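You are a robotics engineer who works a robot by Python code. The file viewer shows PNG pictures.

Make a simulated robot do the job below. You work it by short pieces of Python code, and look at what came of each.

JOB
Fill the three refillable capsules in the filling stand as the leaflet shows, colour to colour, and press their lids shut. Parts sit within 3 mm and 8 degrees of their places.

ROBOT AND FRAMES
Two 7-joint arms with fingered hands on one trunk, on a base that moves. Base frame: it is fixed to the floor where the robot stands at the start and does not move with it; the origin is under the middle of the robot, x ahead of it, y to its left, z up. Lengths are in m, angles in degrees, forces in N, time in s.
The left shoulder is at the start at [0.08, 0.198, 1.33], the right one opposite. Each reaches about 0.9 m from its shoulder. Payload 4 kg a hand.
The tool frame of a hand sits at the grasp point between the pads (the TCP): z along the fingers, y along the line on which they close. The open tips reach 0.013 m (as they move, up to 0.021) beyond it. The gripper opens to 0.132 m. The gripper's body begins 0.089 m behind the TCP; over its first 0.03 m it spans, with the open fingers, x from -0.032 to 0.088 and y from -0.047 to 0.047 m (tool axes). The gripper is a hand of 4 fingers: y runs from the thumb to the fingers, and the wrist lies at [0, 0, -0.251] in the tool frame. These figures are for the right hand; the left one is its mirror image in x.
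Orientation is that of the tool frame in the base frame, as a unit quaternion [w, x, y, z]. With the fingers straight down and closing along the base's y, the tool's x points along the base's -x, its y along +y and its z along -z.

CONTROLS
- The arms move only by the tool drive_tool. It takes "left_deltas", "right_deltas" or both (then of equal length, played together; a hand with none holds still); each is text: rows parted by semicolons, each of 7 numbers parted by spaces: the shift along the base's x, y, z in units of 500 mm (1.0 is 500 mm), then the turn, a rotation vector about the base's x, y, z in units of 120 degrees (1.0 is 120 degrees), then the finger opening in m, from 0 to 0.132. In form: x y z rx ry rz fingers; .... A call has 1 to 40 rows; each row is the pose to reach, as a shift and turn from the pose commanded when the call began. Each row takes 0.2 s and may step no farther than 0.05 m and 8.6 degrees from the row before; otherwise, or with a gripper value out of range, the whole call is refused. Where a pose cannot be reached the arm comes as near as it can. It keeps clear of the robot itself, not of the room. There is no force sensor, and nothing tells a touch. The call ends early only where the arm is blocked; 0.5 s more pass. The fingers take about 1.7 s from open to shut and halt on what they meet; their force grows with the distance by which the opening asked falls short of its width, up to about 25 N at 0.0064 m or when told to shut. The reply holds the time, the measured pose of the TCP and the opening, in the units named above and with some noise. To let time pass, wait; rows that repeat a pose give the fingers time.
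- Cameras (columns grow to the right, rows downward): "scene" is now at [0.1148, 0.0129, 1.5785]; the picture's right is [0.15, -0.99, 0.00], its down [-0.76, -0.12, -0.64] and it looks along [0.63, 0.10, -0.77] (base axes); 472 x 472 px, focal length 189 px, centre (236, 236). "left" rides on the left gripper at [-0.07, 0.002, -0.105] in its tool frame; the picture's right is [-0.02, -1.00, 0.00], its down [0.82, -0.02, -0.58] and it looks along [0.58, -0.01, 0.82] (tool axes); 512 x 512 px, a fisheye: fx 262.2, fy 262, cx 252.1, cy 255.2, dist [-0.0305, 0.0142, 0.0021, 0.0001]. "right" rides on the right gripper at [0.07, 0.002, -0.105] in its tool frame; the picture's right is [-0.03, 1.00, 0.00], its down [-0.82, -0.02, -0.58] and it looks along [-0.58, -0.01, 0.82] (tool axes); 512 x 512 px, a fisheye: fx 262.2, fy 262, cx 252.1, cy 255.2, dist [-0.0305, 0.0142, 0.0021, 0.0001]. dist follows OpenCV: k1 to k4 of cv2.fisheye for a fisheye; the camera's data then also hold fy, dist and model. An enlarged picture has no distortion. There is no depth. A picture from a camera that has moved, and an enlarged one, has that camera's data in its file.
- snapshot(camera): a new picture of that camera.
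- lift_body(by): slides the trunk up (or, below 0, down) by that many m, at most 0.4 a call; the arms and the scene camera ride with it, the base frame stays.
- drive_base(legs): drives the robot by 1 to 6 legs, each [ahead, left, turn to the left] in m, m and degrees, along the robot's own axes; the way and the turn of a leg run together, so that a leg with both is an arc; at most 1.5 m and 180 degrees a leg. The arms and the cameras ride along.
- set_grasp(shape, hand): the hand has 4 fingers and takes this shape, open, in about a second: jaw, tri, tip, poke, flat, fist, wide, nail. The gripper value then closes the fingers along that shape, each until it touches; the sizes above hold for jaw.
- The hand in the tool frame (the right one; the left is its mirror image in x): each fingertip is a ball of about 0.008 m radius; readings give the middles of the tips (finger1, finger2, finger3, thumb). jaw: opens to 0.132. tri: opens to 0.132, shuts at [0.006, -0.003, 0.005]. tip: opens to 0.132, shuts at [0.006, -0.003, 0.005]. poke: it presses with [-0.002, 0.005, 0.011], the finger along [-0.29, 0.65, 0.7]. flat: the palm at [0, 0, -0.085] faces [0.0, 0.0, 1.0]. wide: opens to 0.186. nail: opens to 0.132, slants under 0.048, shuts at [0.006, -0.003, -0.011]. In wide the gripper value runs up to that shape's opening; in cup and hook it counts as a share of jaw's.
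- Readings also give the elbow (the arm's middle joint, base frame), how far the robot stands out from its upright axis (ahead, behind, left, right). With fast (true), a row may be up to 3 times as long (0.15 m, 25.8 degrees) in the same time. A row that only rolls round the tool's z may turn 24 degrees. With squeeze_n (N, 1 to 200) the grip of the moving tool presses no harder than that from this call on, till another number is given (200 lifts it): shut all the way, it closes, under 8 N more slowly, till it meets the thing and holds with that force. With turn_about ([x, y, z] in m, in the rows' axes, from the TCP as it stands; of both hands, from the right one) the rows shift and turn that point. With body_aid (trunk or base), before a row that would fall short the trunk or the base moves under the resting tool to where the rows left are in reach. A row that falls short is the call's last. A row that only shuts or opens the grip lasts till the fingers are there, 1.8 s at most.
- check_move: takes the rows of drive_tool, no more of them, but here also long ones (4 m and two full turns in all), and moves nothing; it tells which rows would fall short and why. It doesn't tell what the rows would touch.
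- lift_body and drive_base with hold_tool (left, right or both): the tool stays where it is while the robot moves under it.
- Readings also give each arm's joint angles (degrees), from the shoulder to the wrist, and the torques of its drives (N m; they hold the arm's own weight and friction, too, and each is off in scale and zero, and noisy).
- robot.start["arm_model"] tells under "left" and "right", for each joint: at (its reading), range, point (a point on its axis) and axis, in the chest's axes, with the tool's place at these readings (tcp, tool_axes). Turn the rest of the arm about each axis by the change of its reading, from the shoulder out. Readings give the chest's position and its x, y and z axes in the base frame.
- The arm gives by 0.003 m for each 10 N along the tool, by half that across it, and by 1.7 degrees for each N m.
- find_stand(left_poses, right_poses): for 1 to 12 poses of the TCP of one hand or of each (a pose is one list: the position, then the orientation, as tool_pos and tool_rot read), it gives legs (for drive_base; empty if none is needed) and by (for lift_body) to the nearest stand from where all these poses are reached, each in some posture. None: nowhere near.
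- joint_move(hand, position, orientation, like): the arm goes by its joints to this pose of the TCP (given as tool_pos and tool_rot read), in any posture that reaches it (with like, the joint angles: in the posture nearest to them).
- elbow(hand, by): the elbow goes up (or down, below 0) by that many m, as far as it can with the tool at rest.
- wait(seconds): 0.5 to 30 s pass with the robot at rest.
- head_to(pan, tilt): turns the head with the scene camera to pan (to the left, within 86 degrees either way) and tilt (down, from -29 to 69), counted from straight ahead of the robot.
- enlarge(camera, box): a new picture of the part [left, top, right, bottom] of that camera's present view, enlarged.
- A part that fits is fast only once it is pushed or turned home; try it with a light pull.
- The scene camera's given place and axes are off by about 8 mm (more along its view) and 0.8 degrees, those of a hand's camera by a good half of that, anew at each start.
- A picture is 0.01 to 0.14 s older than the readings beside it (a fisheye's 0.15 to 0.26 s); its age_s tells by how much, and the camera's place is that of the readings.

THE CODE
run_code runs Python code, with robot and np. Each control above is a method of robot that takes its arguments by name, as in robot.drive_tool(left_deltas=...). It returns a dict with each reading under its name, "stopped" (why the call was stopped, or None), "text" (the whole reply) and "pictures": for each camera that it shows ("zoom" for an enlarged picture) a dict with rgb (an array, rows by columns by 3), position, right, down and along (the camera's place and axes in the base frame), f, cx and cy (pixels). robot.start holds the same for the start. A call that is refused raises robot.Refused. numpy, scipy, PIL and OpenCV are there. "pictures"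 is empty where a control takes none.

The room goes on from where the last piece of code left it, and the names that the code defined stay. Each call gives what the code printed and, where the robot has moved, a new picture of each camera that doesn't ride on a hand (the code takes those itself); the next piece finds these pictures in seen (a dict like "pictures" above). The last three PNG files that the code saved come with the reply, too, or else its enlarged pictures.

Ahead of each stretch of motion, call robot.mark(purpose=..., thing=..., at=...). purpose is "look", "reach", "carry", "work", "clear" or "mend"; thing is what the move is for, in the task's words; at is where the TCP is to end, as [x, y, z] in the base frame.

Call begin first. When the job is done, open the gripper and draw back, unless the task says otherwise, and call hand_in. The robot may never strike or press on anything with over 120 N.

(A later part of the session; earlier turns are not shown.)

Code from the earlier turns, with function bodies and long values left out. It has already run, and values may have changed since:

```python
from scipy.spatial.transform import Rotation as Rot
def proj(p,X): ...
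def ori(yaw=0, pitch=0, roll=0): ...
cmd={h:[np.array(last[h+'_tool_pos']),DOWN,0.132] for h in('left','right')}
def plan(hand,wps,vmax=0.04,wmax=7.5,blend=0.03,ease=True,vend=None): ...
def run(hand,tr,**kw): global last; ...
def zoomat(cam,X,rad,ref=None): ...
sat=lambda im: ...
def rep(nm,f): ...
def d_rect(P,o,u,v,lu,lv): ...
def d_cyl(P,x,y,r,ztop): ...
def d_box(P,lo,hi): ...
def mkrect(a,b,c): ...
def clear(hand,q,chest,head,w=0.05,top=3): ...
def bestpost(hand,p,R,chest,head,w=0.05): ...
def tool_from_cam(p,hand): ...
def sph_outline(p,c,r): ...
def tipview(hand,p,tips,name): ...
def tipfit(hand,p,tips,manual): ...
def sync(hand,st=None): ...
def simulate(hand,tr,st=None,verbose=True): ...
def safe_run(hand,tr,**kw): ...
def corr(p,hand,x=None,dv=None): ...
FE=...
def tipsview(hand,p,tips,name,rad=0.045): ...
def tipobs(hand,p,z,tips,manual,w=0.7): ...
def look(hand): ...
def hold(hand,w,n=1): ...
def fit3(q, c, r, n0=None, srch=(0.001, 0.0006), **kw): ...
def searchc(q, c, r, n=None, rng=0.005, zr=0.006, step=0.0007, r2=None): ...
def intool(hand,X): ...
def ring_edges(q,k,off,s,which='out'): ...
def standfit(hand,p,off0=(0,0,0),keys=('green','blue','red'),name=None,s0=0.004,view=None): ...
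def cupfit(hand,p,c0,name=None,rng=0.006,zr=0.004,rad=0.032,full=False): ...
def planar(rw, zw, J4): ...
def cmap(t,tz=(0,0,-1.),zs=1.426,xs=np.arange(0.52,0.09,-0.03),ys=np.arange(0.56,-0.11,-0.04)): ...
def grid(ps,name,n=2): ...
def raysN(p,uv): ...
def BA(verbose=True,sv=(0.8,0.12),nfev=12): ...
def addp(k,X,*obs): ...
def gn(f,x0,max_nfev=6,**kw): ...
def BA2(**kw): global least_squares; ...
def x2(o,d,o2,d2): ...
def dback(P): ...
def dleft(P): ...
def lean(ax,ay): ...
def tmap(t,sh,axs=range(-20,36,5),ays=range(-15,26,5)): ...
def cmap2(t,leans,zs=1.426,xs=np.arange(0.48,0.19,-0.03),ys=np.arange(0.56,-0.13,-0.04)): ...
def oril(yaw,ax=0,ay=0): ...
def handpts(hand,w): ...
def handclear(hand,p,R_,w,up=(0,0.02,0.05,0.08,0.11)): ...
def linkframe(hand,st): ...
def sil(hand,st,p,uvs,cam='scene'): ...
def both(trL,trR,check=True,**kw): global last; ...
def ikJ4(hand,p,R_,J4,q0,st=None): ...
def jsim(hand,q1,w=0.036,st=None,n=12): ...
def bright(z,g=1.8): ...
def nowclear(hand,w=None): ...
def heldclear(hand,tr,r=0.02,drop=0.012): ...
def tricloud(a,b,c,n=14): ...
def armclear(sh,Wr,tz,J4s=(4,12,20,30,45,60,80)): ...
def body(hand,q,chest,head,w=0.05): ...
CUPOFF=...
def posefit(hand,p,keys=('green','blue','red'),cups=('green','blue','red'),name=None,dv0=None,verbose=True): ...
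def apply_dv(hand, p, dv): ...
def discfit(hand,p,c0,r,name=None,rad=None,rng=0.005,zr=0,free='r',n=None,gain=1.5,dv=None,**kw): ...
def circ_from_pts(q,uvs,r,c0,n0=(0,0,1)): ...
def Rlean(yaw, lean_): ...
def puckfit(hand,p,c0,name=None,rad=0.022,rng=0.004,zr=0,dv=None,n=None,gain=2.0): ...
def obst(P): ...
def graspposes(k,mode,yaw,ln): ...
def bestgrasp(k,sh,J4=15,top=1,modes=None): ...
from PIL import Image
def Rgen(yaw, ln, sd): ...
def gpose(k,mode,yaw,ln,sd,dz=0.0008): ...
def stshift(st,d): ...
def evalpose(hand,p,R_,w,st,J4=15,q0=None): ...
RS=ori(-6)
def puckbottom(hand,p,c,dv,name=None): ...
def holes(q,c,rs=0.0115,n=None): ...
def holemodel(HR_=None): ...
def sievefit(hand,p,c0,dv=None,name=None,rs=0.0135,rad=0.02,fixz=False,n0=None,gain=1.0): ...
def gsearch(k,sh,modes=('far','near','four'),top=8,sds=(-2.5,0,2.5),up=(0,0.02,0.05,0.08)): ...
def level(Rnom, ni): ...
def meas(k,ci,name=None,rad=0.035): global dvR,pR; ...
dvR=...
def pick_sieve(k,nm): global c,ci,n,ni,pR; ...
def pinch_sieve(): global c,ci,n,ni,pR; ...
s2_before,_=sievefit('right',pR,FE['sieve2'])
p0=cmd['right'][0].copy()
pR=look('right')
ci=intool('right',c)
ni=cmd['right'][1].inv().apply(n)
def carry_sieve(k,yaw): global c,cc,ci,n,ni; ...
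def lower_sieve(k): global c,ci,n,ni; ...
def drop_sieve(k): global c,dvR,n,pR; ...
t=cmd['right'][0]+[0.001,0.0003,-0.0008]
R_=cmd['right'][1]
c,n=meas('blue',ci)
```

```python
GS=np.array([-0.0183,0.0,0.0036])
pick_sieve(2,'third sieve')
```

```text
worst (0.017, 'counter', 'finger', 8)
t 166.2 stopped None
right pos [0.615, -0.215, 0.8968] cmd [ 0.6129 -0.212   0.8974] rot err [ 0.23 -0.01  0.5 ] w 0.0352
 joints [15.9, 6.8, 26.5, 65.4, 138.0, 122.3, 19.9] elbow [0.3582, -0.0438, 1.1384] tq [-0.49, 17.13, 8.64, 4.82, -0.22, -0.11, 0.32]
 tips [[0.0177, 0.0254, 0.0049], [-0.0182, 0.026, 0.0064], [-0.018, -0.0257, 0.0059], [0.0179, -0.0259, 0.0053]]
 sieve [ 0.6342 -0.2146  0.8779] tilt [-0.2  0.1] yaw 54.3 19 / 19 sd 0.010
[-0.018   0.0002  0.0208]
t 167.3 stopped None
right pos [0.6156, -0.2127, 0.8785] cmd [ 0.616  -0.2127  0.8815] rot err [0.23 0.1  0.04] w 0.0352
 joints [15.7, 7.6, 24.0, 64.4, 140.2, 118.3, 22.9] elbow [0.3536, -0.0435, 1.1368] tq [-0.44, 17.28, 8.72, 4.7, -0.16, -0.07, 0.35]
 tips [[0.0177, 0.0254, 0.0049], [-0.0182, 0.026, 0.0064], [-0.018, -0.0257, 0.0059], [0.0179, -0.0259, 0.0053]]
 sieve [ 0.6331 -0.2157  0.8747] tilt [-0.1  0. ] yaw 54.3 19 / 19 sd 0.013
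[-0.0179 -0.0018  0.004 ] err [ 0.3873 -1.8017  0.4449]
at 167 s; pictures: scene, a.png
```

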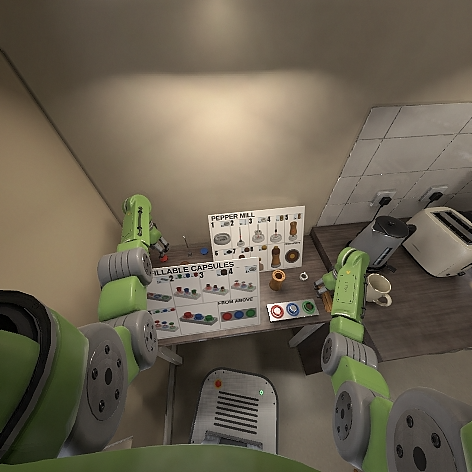

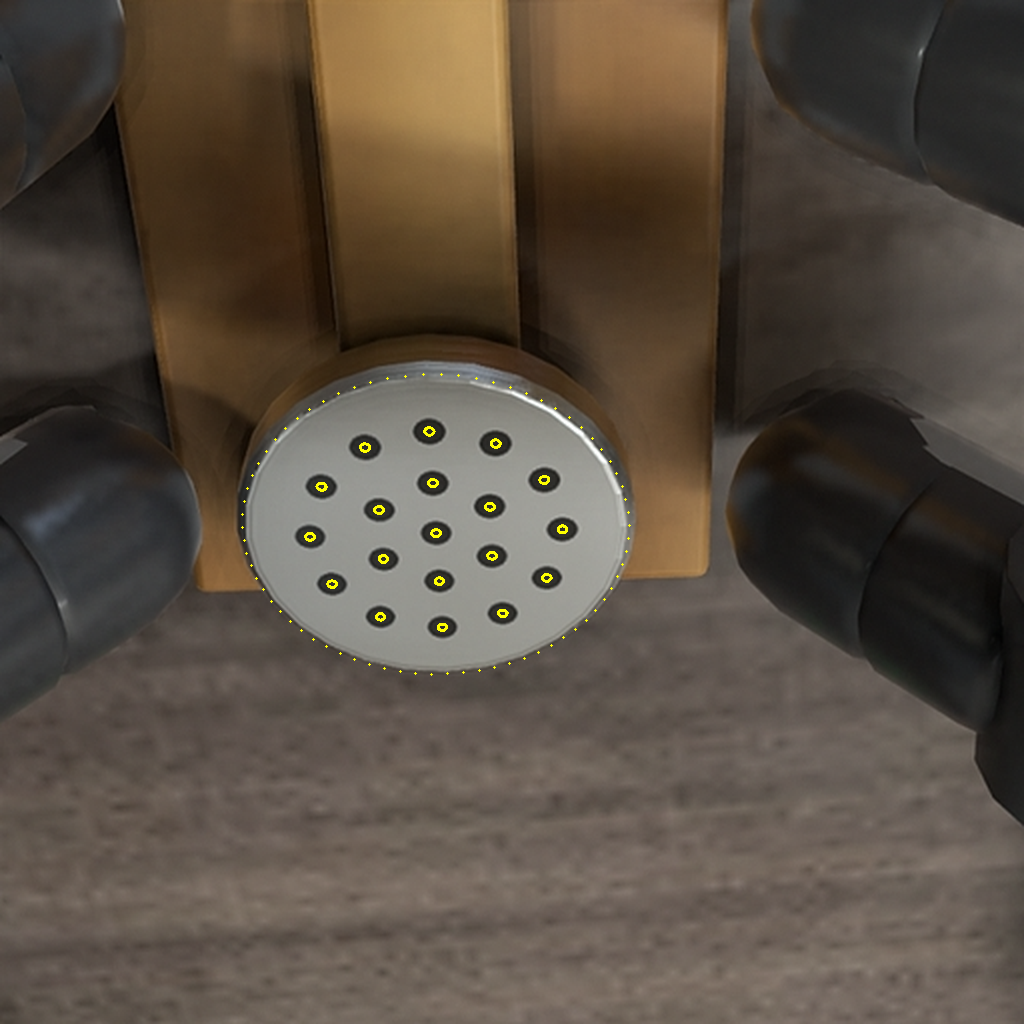

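```python
t=cmd['right'][0]+cmd['right'][1].apply([0,0.85*(ci-GS)[1],0.0002]);R_=cmd['right'][1]
run('right',[(t,R_,0.036),(t,R_,0.0195)],squeeze_n=5)
pR=look('right');c,n=sievefit('right',pR,c,name='a.png',rad=0.035);ci=intool('right',c);ni=cmd['right'][1].inv().apply(n);print(ci)
if np.degrees(np.arccos(n[2]))<4 and abs(ci[0]+0.018)<0.0025:
    robot.mark(purpose='carry',thing='third sieve to the green cup',at=[0.543,-0.108,0.917])
    cc=FE['ring green']+CUPOFF['green'];RR_=level(ori(0),ni);ci_=ci+[0,0,0.001];t=cc+[0,0,0.020]-RR_.apply(ci_)
    p0=cmd['right'][0].copy();w=cmd['right'][2];keep=list(cmd['right'])
    tr=[(p0+[0,0,z],R_,w) for z in(0.003,0.009,0.018)];cmd['right']=list(tr[-1])
    tr+=plan('right',[(np.r_[p0[0]-0.012,p0[1]+0.01,0.944],RS,w),(t+[0.012,-0.02,0.018],RR_,w),(t+[0,0,0.006],RR_,w),(t,RR_,w)],vmax=0.028);cmd['right']=keep
    simulate('right',tr,verbose=False);safe_run('right',tr)
    c,n=meas('green',ci,'b.png');ci=intool('right',c);ni=cmd['right'][1].inv().apply(n)
    if np.degrees(np.arccos(n[2]))<3: lower_sieve('green')
```

```text
t 168.4 stopped None
right pos [0.6138, -0.2132, 0.8789] cmd [ 0.6153 -0.2135  0.8786] rot err [-0.02 -0.16  0.16] w 0.0247
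 joints [15.9, 7.5, 24.0, 64.5, 140.2, 118.3, 22.7] elbow [0.3546, -0.0452, 1.1336] tq [-0.66, 17.57, 8.11, 3.95, -0.42, 0.07, 0.31]
 tips [[0.0177, 0.0196, 0.0055], [-0.0184, 0.0214, 0.0048], [-0.0177, -0.0211, 0.0053], [0.0194, -0.0189, 0.0044]]
 sieve [ 0.6329 -0.2156  0.8775] tilt [-0.1 -0.5] yaw 54.7 19 / 19 sd 0.011
[-0.0188 -0.0003  0.0025]
worst (0.01, 'cups', 'tip', 11)
t 171.3 stopped None
right pos [0.5415, -0.1068, 0.9265] cmd [ 0.5417 -0.1078  0.9256] rot err [-0.03 -0.1  -0.11] w 0.0232
 joints [7.0, -20.4, 39.0, 88.6, 128.1, 136.4, 14.2] elbow [0.2646, 0.0218, 1.124] tq [-0.42, 8.79, 7.6, 4.66, -0.18, -0.06, 0.29]
 tips [[0.0178, 0.0197, 0.0053], [-0.0176, 0.0208, 0.0044], [-0.0179, -0.0221, 0.0061], [0.0191, -0.0146, 0.0044]]
 pose dv [-2.63 -0.32  0.6  -0.03 -0.17  0.02] [('green', 'ring out', 33), ('blue', 'ring out', 69), ('blue', 'ring in', 12), ('red', 'ring out', 78), ('red', 'ring in', 15), ('red', 'cup', 86)] inl 1.0 sd 0.078
 sieve [ 0.5582 -0.1082  0.924 ] tilt [-0.5 -2.5] yaw 0.6 19 / 19 sd 0.017
 in tool [-0.0187 -0.0017  0.0023] off [-2.2  -0.06 21.97]
move [ 2.1972  0.059  -7.7424]
t 172.3 stopped None
right pos [0.5442, -0.1073, 0.9205] cmd [ 0.5418 -0.1064  0.9185] rot err [-0.25  0.02  0.06] w 0.0231
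 joints [6.8, -19.4, 37.7, 88.3, 129.2, 134.8, 15.5] elbow [0.2659, 0.0197, 1.1203] tq [-1.0, 7.09, 5.83, 3.08, 0.15, 0.1, 0.33]
 tips [[0.0178, 0.0197, 0.0053], [-0.0176, 0.0208, 0.0044], [-0.0179, -0.0221, 0.0061], [0.0191, -0.0146, 0.0044]]
 pose dv [-2.09 -1.05 -0.49 -0.01 -0.05  0.04] [('green', 'ring out', 35), ('blue', 'ring out', 71), ('blue', 'ring in', 24), ('red', 'ring out', 80), ('red', 'ring in', 15), ('red', 'cup', 100)] inl 1.0 sd 0.081
 sieve [ 0.561  -0.1079  0.92  ] tilt [-0.2 -1.4] yaw 0.6 19 / 19 sd 0.018
 in tool [-0.0187 -0.0014  0.002 ] off [ 0.6   0.18 17.95]
at 172 s; pictures: scene, b.png, a.png
```

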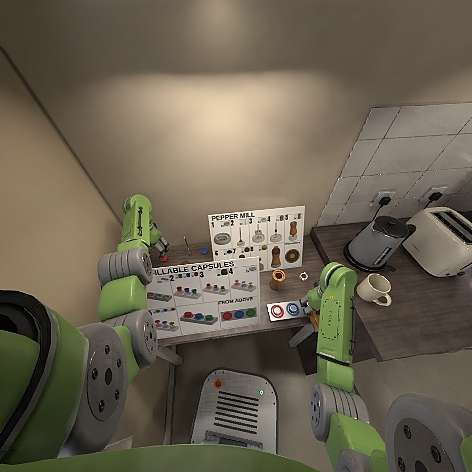

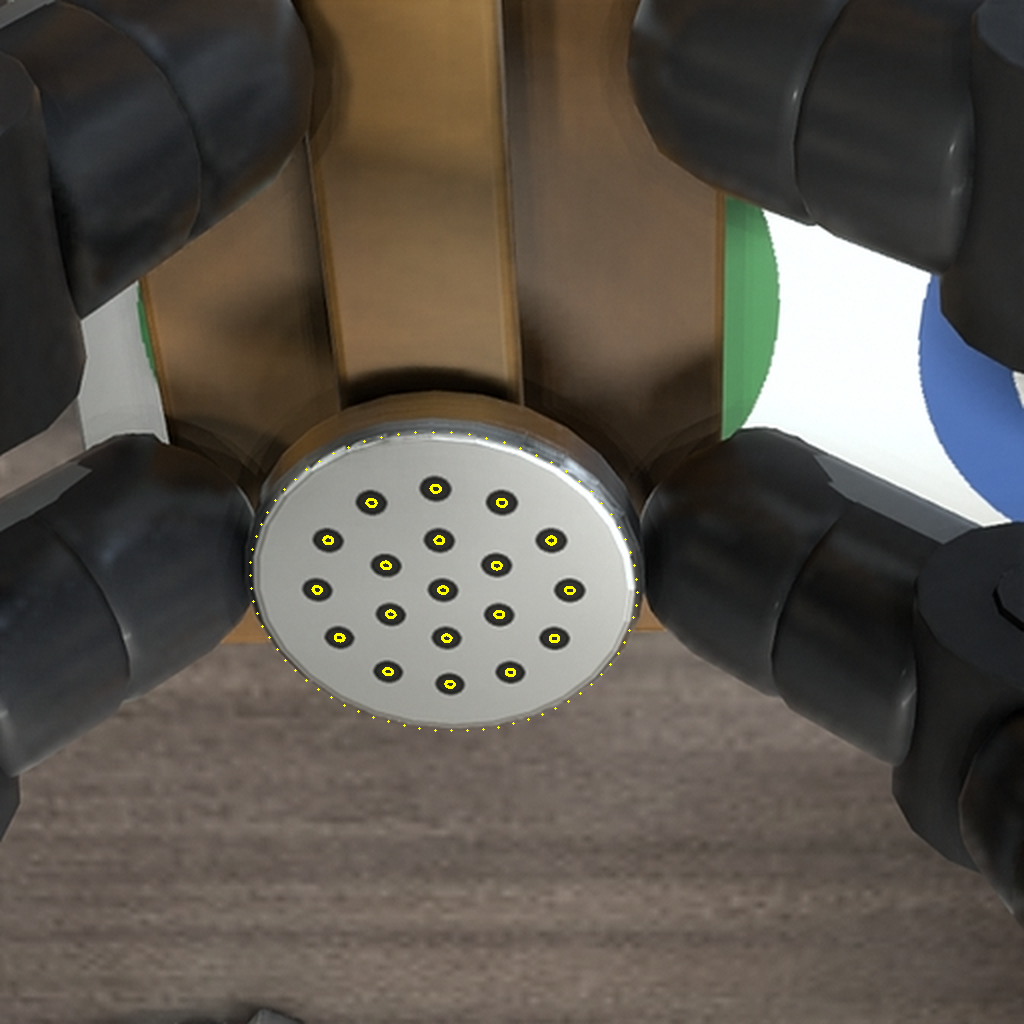

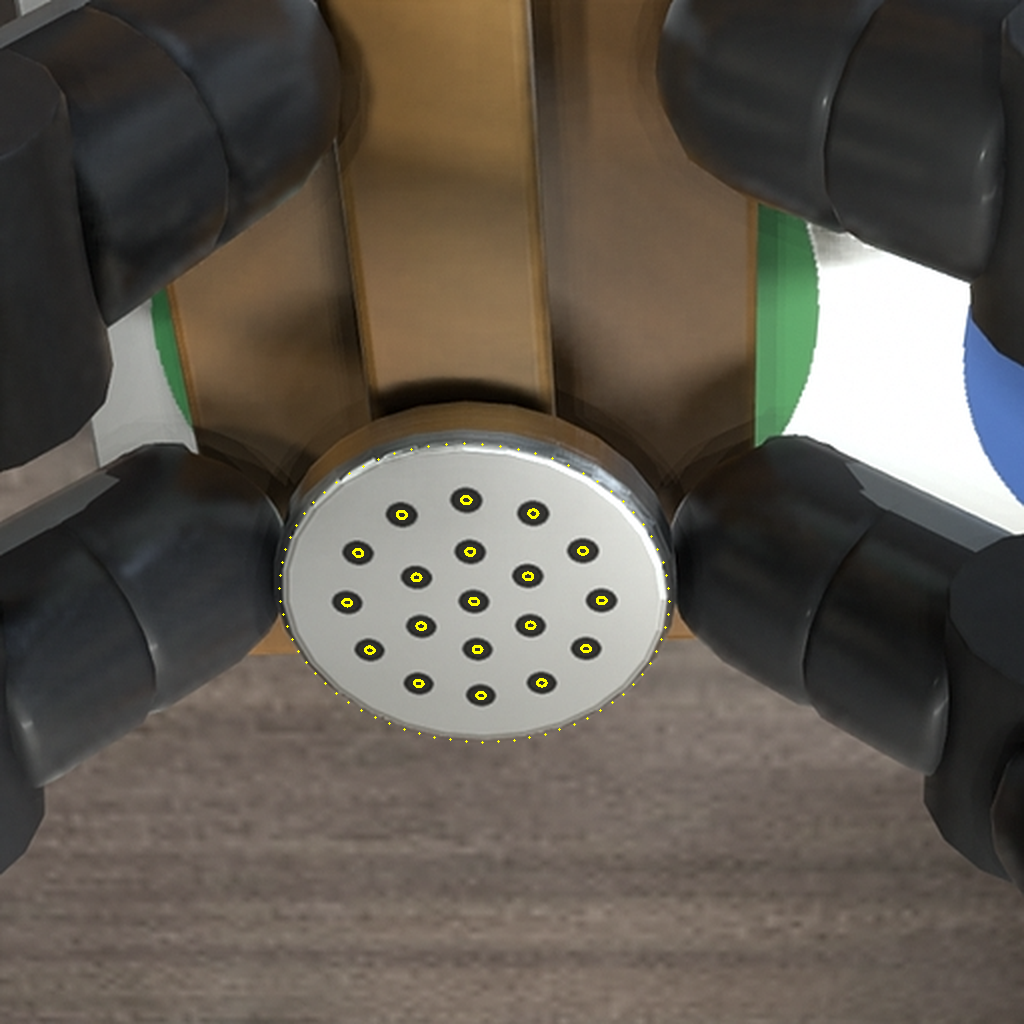

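```python
Image.fromarray(pR['rgb'].astype(np.uint8)).resize((1024,1024),Image.BICUBIC).save('r.png')
ps=robot.snapshot(camera='scene')['pictures']['scene']
uv=proj(ps,np.array([0.53,-0.11,0.9]));print(uv)
z=robot.enlarge(camera='scene',box=[int(uv[0]-40),int(uv[1]-45),int(uv[0]+40),int(uv[1]+35)])['pictures']['zoom']
Image.fromarray(z['rgb'].astype(np.uint8)).resize((1024,1024),Image.BICUBIC).save('s.png')
z=robot.enlarge(camera='right',box=[130,90,370,330])['pictures']['zoom']
Image.fromarray(np.clip(z['rgb'].astype(float)*1.6,0,255).astype(np.uint8)).resize((1024,1024),Image.BICUBIC).save('z.png')
print(p0,cmd['right'])
```

```text
[311.0357 313.145 ]
[ 0.6143 -0.2133  0.88  ] [array([ 0.5423, -0.1064,  0.9219]), Rotation.from_matrix(array([[-1.    ,  0.004 ,  0.0014],
                            [ 0.004 ,  0.9999, -0.014 ],
                            [-0.0015, -0.014 , -0.9999]])), 0.0195]
at 172 s; pictures: r.png, s.png, z.png
```

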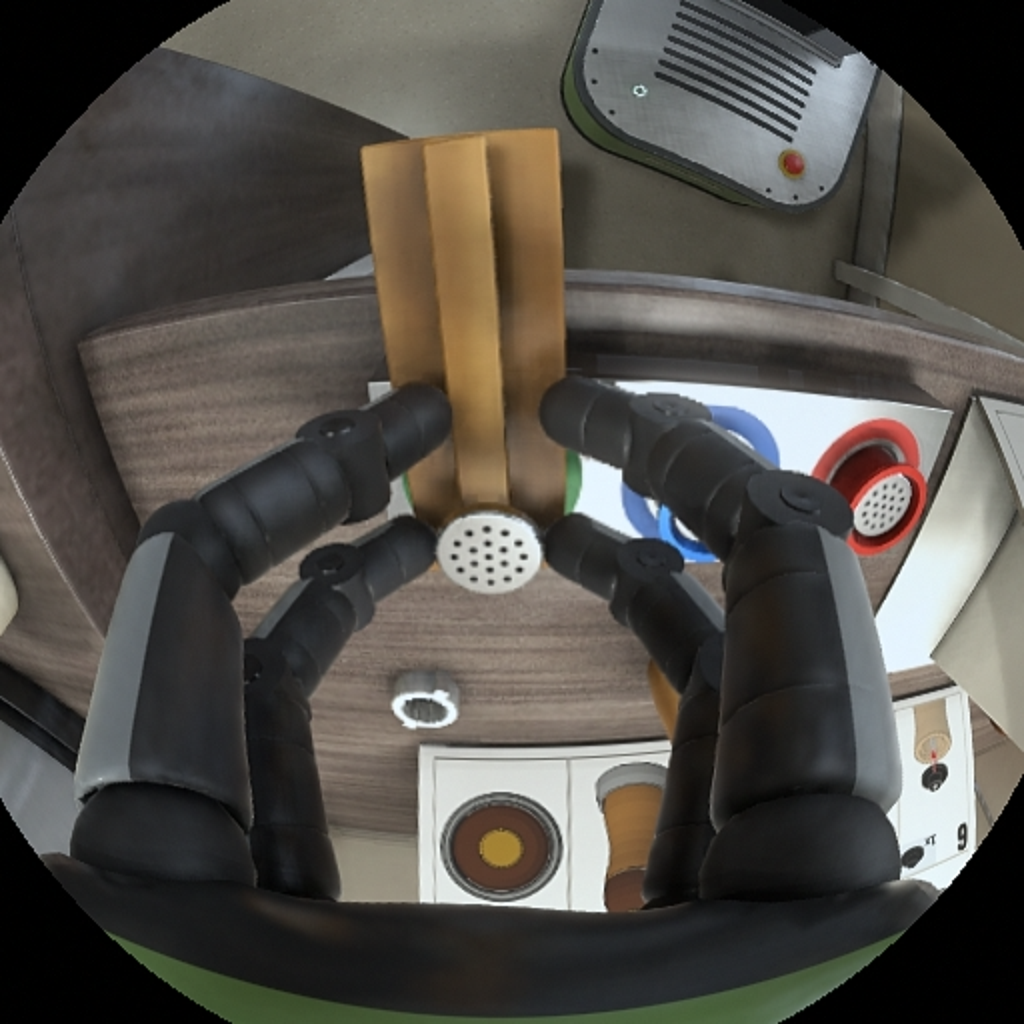

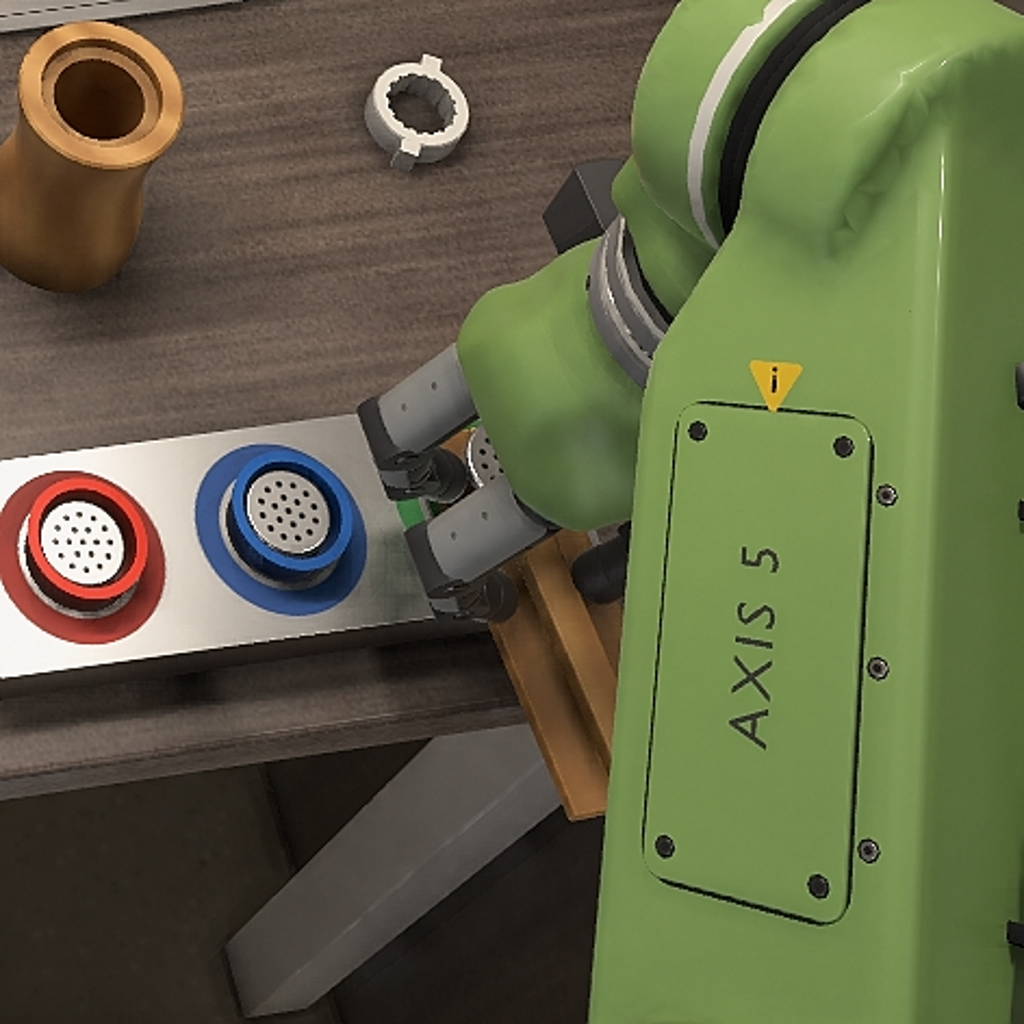

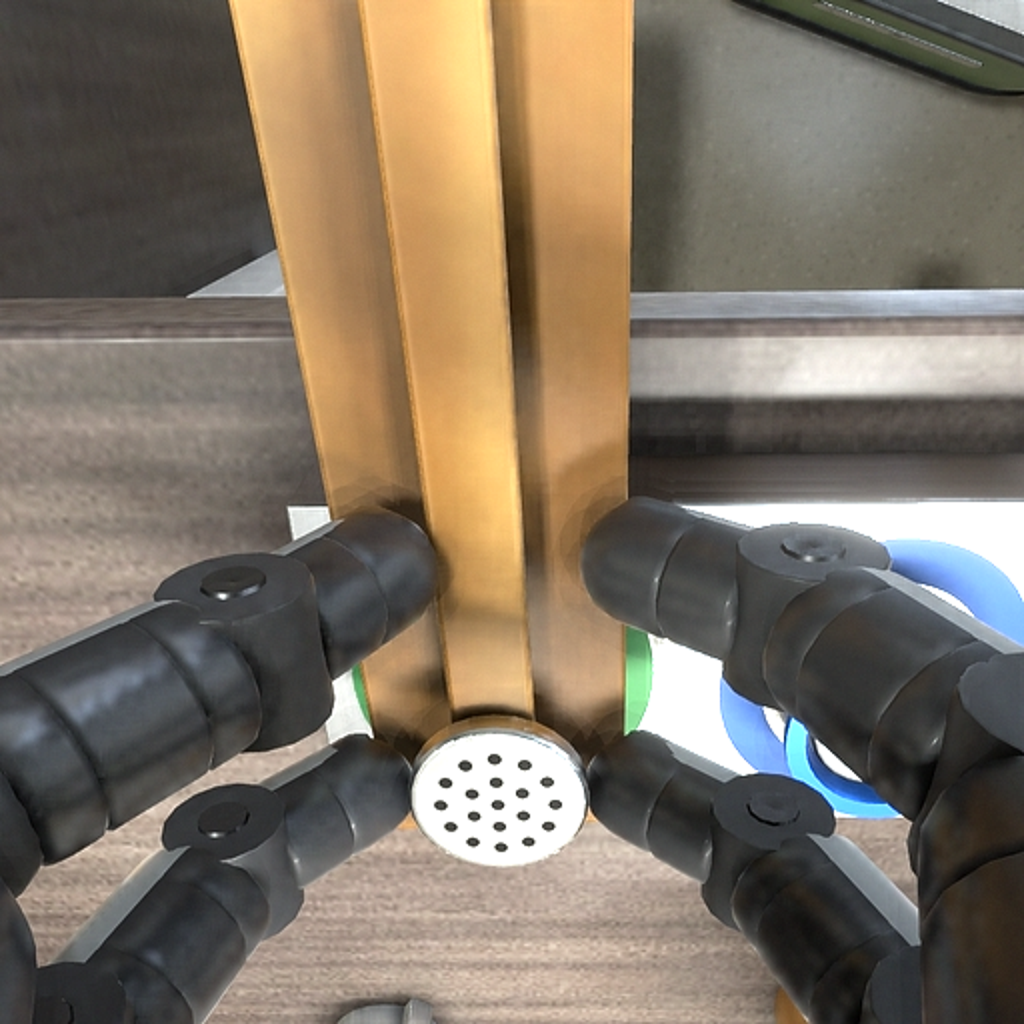

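```python
ci=intool('right',c);ni=cmd['right'][1].inv().apply(n);w=cmd['right'][2]
RB2=level(ori(-7.3),ni);tgt=FE['sieve2']+[0.0005,0,0.0];t=tgt-RB2.apply(ci);print(t)
robot.mark(purpose='mend',thing='sieve rack back to its place',at=t.round(3).tolist())
p1=cmd['right'][0].copy();R1=cmd['right'][1];keep=list(cmd['right'])
tr=[(p1+[0,0,z],R1,w) for z in(0.001,0.003,0.006)];cmd['right']=list(tr[-1])
tr+=plan('right',[(p1+[0.004,-0.003,0.014],R1,w),(np.r_[t[0]-0.002,t[1]+0.004,p1[2]+0.012],RB2,w),(t+[0,0,0.025],RB2,w),(t+[0,0,0.006],RB2,w)],vmax=0.016,blend=0.02);cmd['right']=keep
simulate('right',tr,verbose=False);print(len(tr));safe_run('right',tr)
pR=look('right');dvR=posefit('right',pR,dv0=dvR);apply_dv('right',pR,dvR)
c,n=sievefit('right',pR,cmd['right'][0]+cmd['right'][1].apply(ci),dv=dvR);print(intool('right',c),(c-FE['sieve2'])*1000)
Image.fromarray(pR['rgb'].astype(np.uint8)).resize((1024,1024),Image.BICUBIC).save('r.png')
```

```text
[ 0.6133 -0.21    0.8798]
worst (0.007, 'cups', 'tip', 0)
16
t 175.8 stopped None
right pos [0.6138, -0.2118, 0.8815] cmd [ 0.6133 -0.21    0.8858] rot err [ 0.51 -0.04  0.3 ] w 0.0233
 joints [14.8, 6.8, 23.8, 66.3, 138.5, 118.4, 24.6] elbow [0.353, -0.0401, 1.1348] tq [0.27, 16.86, 8.44, 4.74, -0.12, -0.12, 0.34]
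 tips [[0.0182, 0.0187, 0.0046], [-0.0176, 0.0208, 0.0044], [-0.0179, -0.0221, 0.0061], [0.0191, -0.0146, 0.0044]]
 pose dv [-1.96  0.93  1.95 -0.04 -0.04 -0.05] [('green', 'ring out', 100), ('green', 'ring in', 25), ('green', 'cup', 119), ('blue', 'ring out', 48), ('blue', 'ring in', 29)] inl 1.0 sd 0.071
 sieve [ 0.6302 -0.2144  0.8824] tilt [-0.3 -0.8] yaw 53.8 19 / 19 sd 0.010
[-0.0186 -0.0016  0.0021] [-0.8985 -0.5438  4.638 ]
at 176 s; pictures: scene, r.png
```

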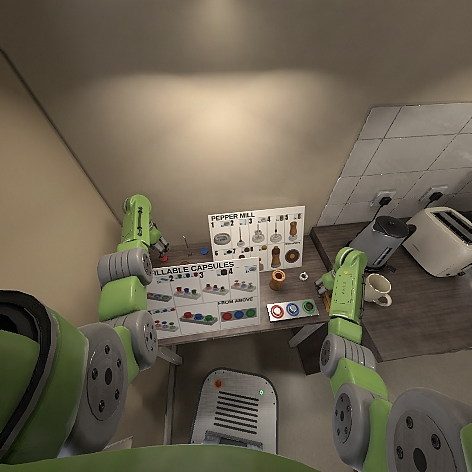

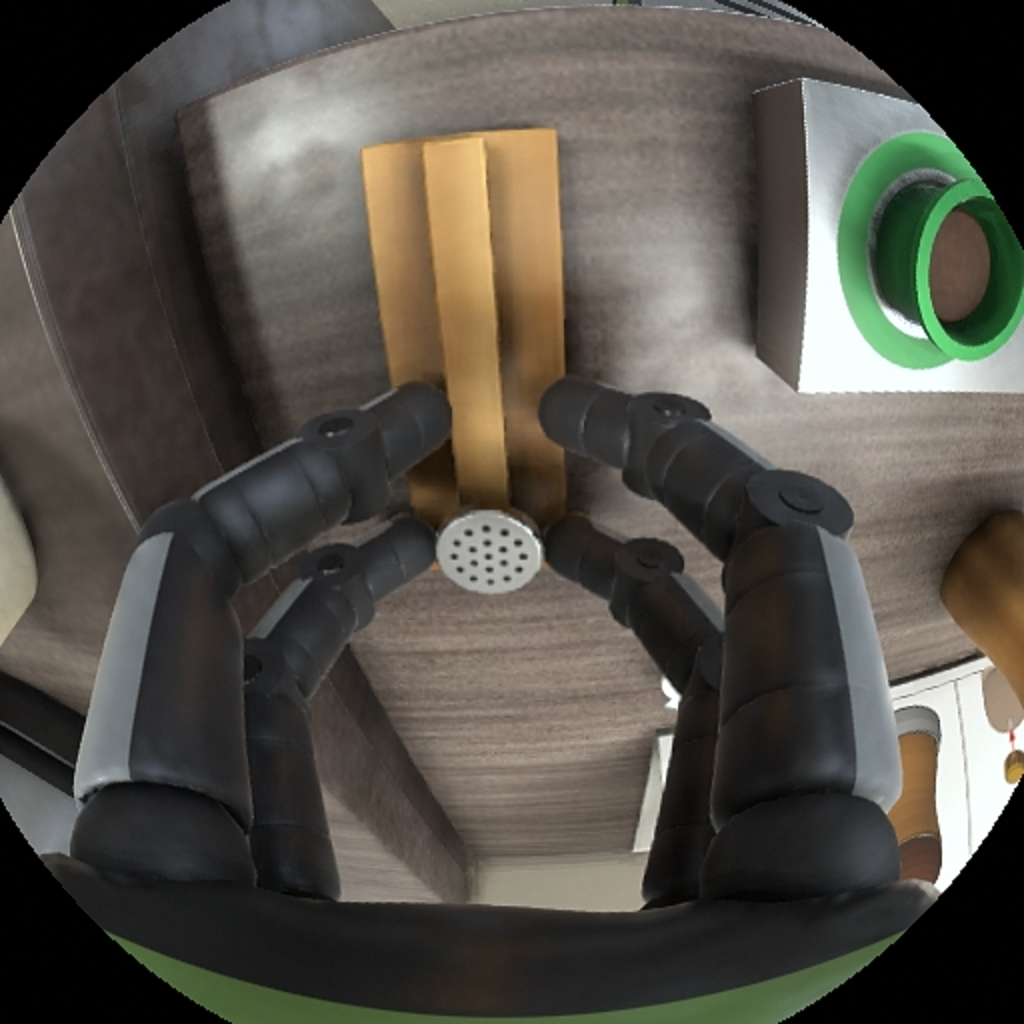

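```python
t=cmd['right'][0]+[0.0005,0.0003,-0.0054];R_=Rot.from_rotvec(np.radians([-0.6,0,0]))*cmd['right'][1]
safe_run('right',plan('right',[(t,R_,w)],vmax=0.003))
pR=look('right');dvR=posefit('right',pR,dv0=dvR);apply_dv('right',pR,dvR)
c,n=sievefit('right',pR,cmd['right'][0]+cmd['right'][1].apply(ci),dv=dvR);print(intool('right',c),(c-FE['sieve2'])*1000)
if (c-FE['sieve2'])[2]<0.0009:
    run('right',hold('right',0.046,1))
    pR=look('right');dvR=posefit('right',pR,dv0=dvR);apply_dv('right',pR,dvR)
    c,n=sievefit('right',pR,c,dv=dvR,name='a.png',rad=0.04);ci=intool('right',c);print(ci,(c-FE['sieve2'])*1000)
```

```text
t 176.6 stopped None
right pos [0.6142, -0.2117, 0.8807] cmd [ 0.6125 -0.2102  0.8791] rot err [ 0.25 -0.07  0.03] w 0.0236
 joints [14.6, 7.1, 23.2, 66.1, 138.8, 117.1, 25.5] elbow [0.3557, -0.0391, 1.1336] tq [-0.13, 13.57, 6.44, 3.34, -0.26, -0.26, 0.41]
 tips [[0.0182, 0.0187, 0.0046], [-0.0177, 0.0184, 0.0062], [-0.0179, -0.0221, 0.0061], [0.0187, -0.0164, 0.0042]]
 pose dv [-2.35  0.03  0.16 -0.01 -0.03  0.  ] [('green', 'ring out', 110), ('green', 'ring in', 26), ('green', 'cup', 120)] inl 1.0 sd 0.067
 sieve [ 0.6309 -0.2146  0.8786] tilt [-0.3 -1.1] yaw 53.9 19 / 19 sd 0.010
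[-0.0186 -0.0017  0.0019] [-0.1921 -0.6726  0.8004]
t 177.7 stopped None
right pos [0.6142, -0.2124, 0.876] cmd [ 0.6127 -0.2105  0.8804] rot err [-0.08  0.28  0.09] w 0.0468
 joints [14.6, 6.9, 22.9, 66.1, 139.0, 116.8, 25.7] elbow [0.3527, -0.039, 1.1322] tq [-0.22, 17.17, 8.17, 4.49, -0.29, -0.08, 0.34]
 tips [[0.0177, 0.0308, 0.0052], [-0.0178, 0.031, 0.0048], [-0.0179, -0.0298, 0.005], [0.0178, -0.0316, 0.0047]]
 pose dv [-2.19 -0.6   0.28 -0.03 -0.21  0.  ] [('green', 'ring out', 90), ('green', 'ring in', 26), ('green', 'cup', 110)] inl 1.0 sd 0.067
 sieve [ 0.6308 -0.2147  0.8784] tilt [-0.2 -0. ] yaw 53.8 19 / 19 sd 0.014
[-0.0192 -0.0018 -0.0012] [-0.3222 -0.832   0.6054]
at 178 s; pictures: scene, a.png
```

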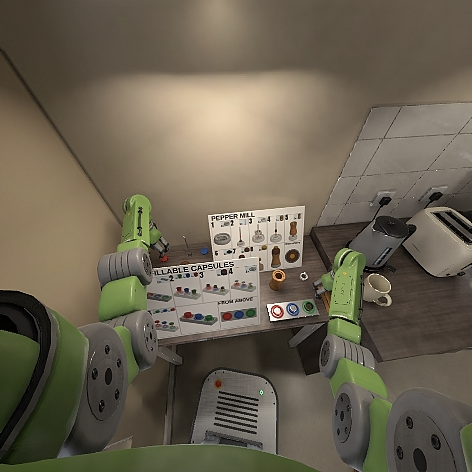

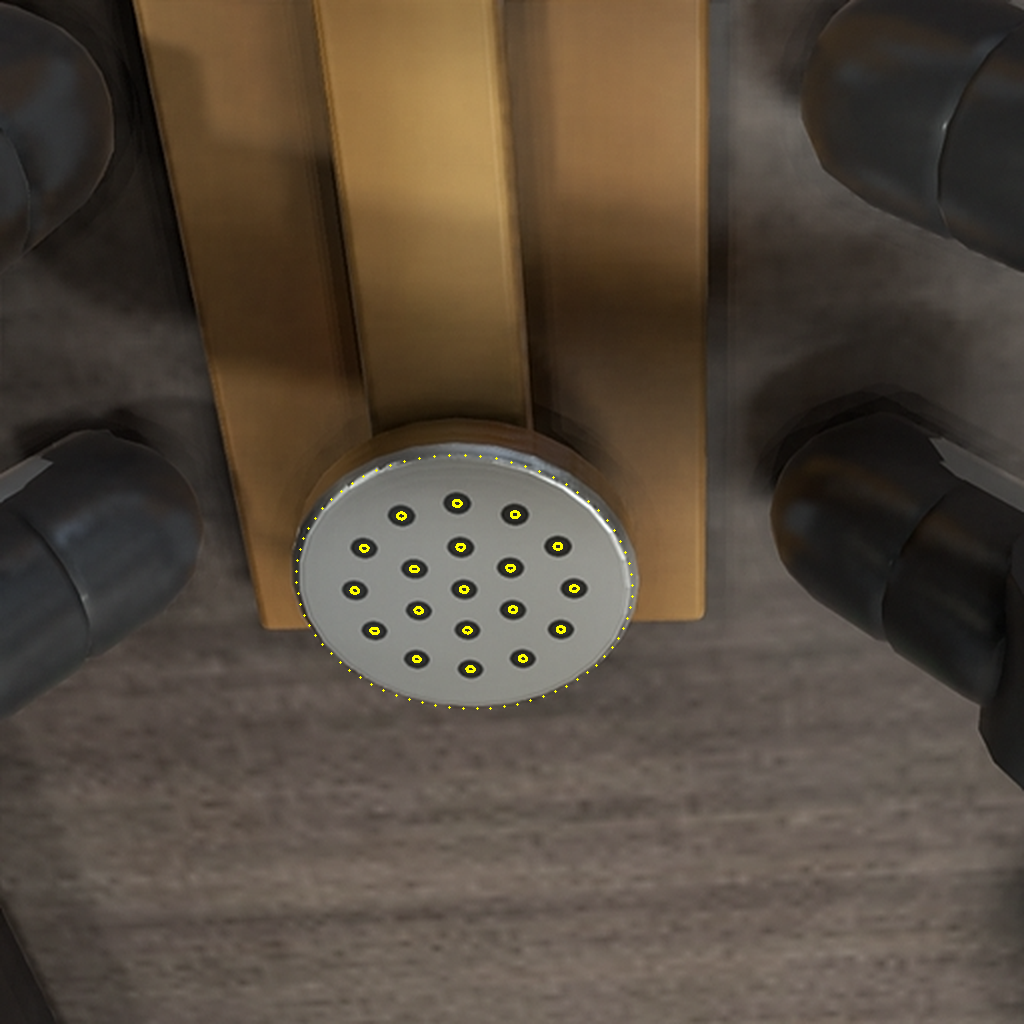

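```python
robot.mark(purpose='mend',thing='third sieve',at=[0.613,-0.213,0.884])
GS=np.array([-0.018,0.0,0.0055]);t=c-RS.apply(GS)
print((t-cmd['right'][0])*1000)
safe_run('right',[(t,RS,0.046),(t,RS,0.036)])
pR=look('right');c,n=sievefit('right',pR,c,name='a.png',rad=0.035);ci=intool('right',c);print(ci,'err',(ci-GS)*1000)
```

```text
[ 0.9117 -2.2683  6.8269]
t 179.0 stopped None
right pos [0.6146, -0.2151, 0.8815] cmd [ 0.6129 -0.2129  0.8839] rot err [-0.45  0.25  0.38] w 0.0351
 joints [15.6, 8.0, 23.5, 64.9, 139.5, 118.5, 22.4] elbow [0.3553, -0.045, 1.1365] tq [-0.39, 17.89, 8.29, 4.52, -0.26, 0.06, 0.31]
 tips [[0.0175, 0.0255, 0.0055], [-0.0183, 0.0249, 0.0052], [-0.0185, -0.0248, 0.0049], [0.0174, -0.0257, 0.0059]]
 sieve [ 0.6343 -0.2152  0.8792] tilt [-0.1  0. ] yaw 53.8 19 / 19 sd 0.015
[-0.0173  0.0004  0.0043] err [ 0.73    0.4073 -1.2263]
at 179 s; pictures: scene, a.png
```

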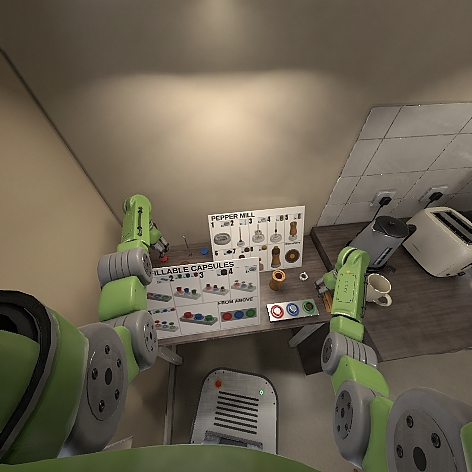

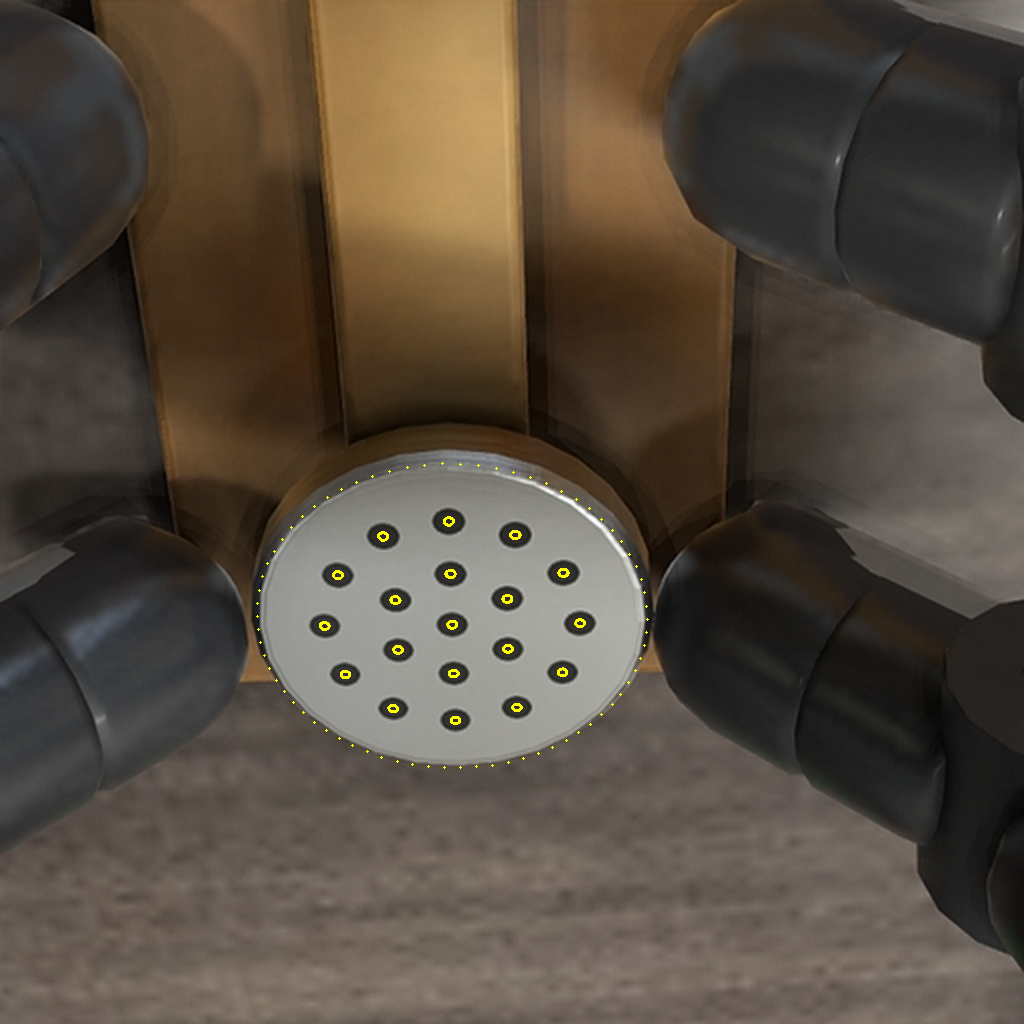

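```python
t=cmd['right'][0]+[-0.0005,0,0.0016];R_=cmd['right'][1]
run('right',[(t,R_,0.036),(t,R_,0.019)],squeeze_n=5)
pR=look('right');c,n=sievefit('right',pR,c,name='a.png',rad=0.035);ci=intool('right',c);print(ci)
if np.degrees(np.arccos(n[2]))<4 and ci[2]>0.0035:
    robot.mark(purpose='carry',thing='third sieve to the green cup',at=[0.543,-0.108,0.917])
    p0=cmd['right'][0].copy()
    safe_run('right',plan('right',[(p0+[0,0,0.014],RS,0.019)],vmax=0.006))
    pR=look('right');c,n=sievefit('right',pR,cmd['right'][0]+cmd['right'][1].apply(ci),name='b.png',rad=0.04);ci=intool('right',c);ni=cmd['right'][1].inv().apply(n);print(ci)
    Image.fromarray(pR['rgb'].astype(np.uint8)).resize((1024,1024),Image.BICUBIC).save('r.png')
```

```text
t 180.4 stopped None
right pos [0.6135, -0.2135, 0.8826] cmd [ 0.6166 -0.2139  0.8851] rot err [ 0.18  0.03 -0.04] w 0.0217
 joints [15.6, 7.7, 23.7, 65.2, 139.2, 118.9, 22.2] elbow [0.3534, -0.0445, 1.1344] tq [-0.02, 17.98, 8.62, 4.42, -0.27, 0.08, 0.3]
 tips [[0.0181, 0.0115, 0.0026], [-0.0177, 0.0191, 0.0051], [-0.0179, -0.0203, 0.0041], [0.0186, -0.0137, 0.0025]]
 sieve [ 0.6326 -0.2156  0.8789] tilt [-0.2 -0.2] yaw 53.9 19 / 19 sd 0.013
[-0.0175 -0.0007  0.005 ]
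t 181.7 stopped None
right pos [0.6149, -0.2136, 0.8984] cmd [ 0.6153 -0.2131  0.8979] rot err [ 0.01  0.11 -0.19] w 0.0194
 joints [15.8, 6.9, 26.0, 66.1, 137.3, 123.0, 20.3] elbow [0.3585, -0.0442, 1.1381] tq [-0.49, 17.96, 8.48, 4.46, -0.35, 0.07, 0.27]
 tips [[0.0182, 0.0172, 0.0052], [-0.0177, 0.0197, 0.0063], [-0.0186, -0.0184, 0.006], [0.0177, -0.0171, 0.0052]]
 sieve [ 0.6335 -0.2136  0.8932] tilt [-0.3 -1.3] yaw 53.5 19 / 19 sd 0.014
[-0.0174  0.0002  0.0065]
at 182 s; pictures: scene, a.png, b.png, r.png
```

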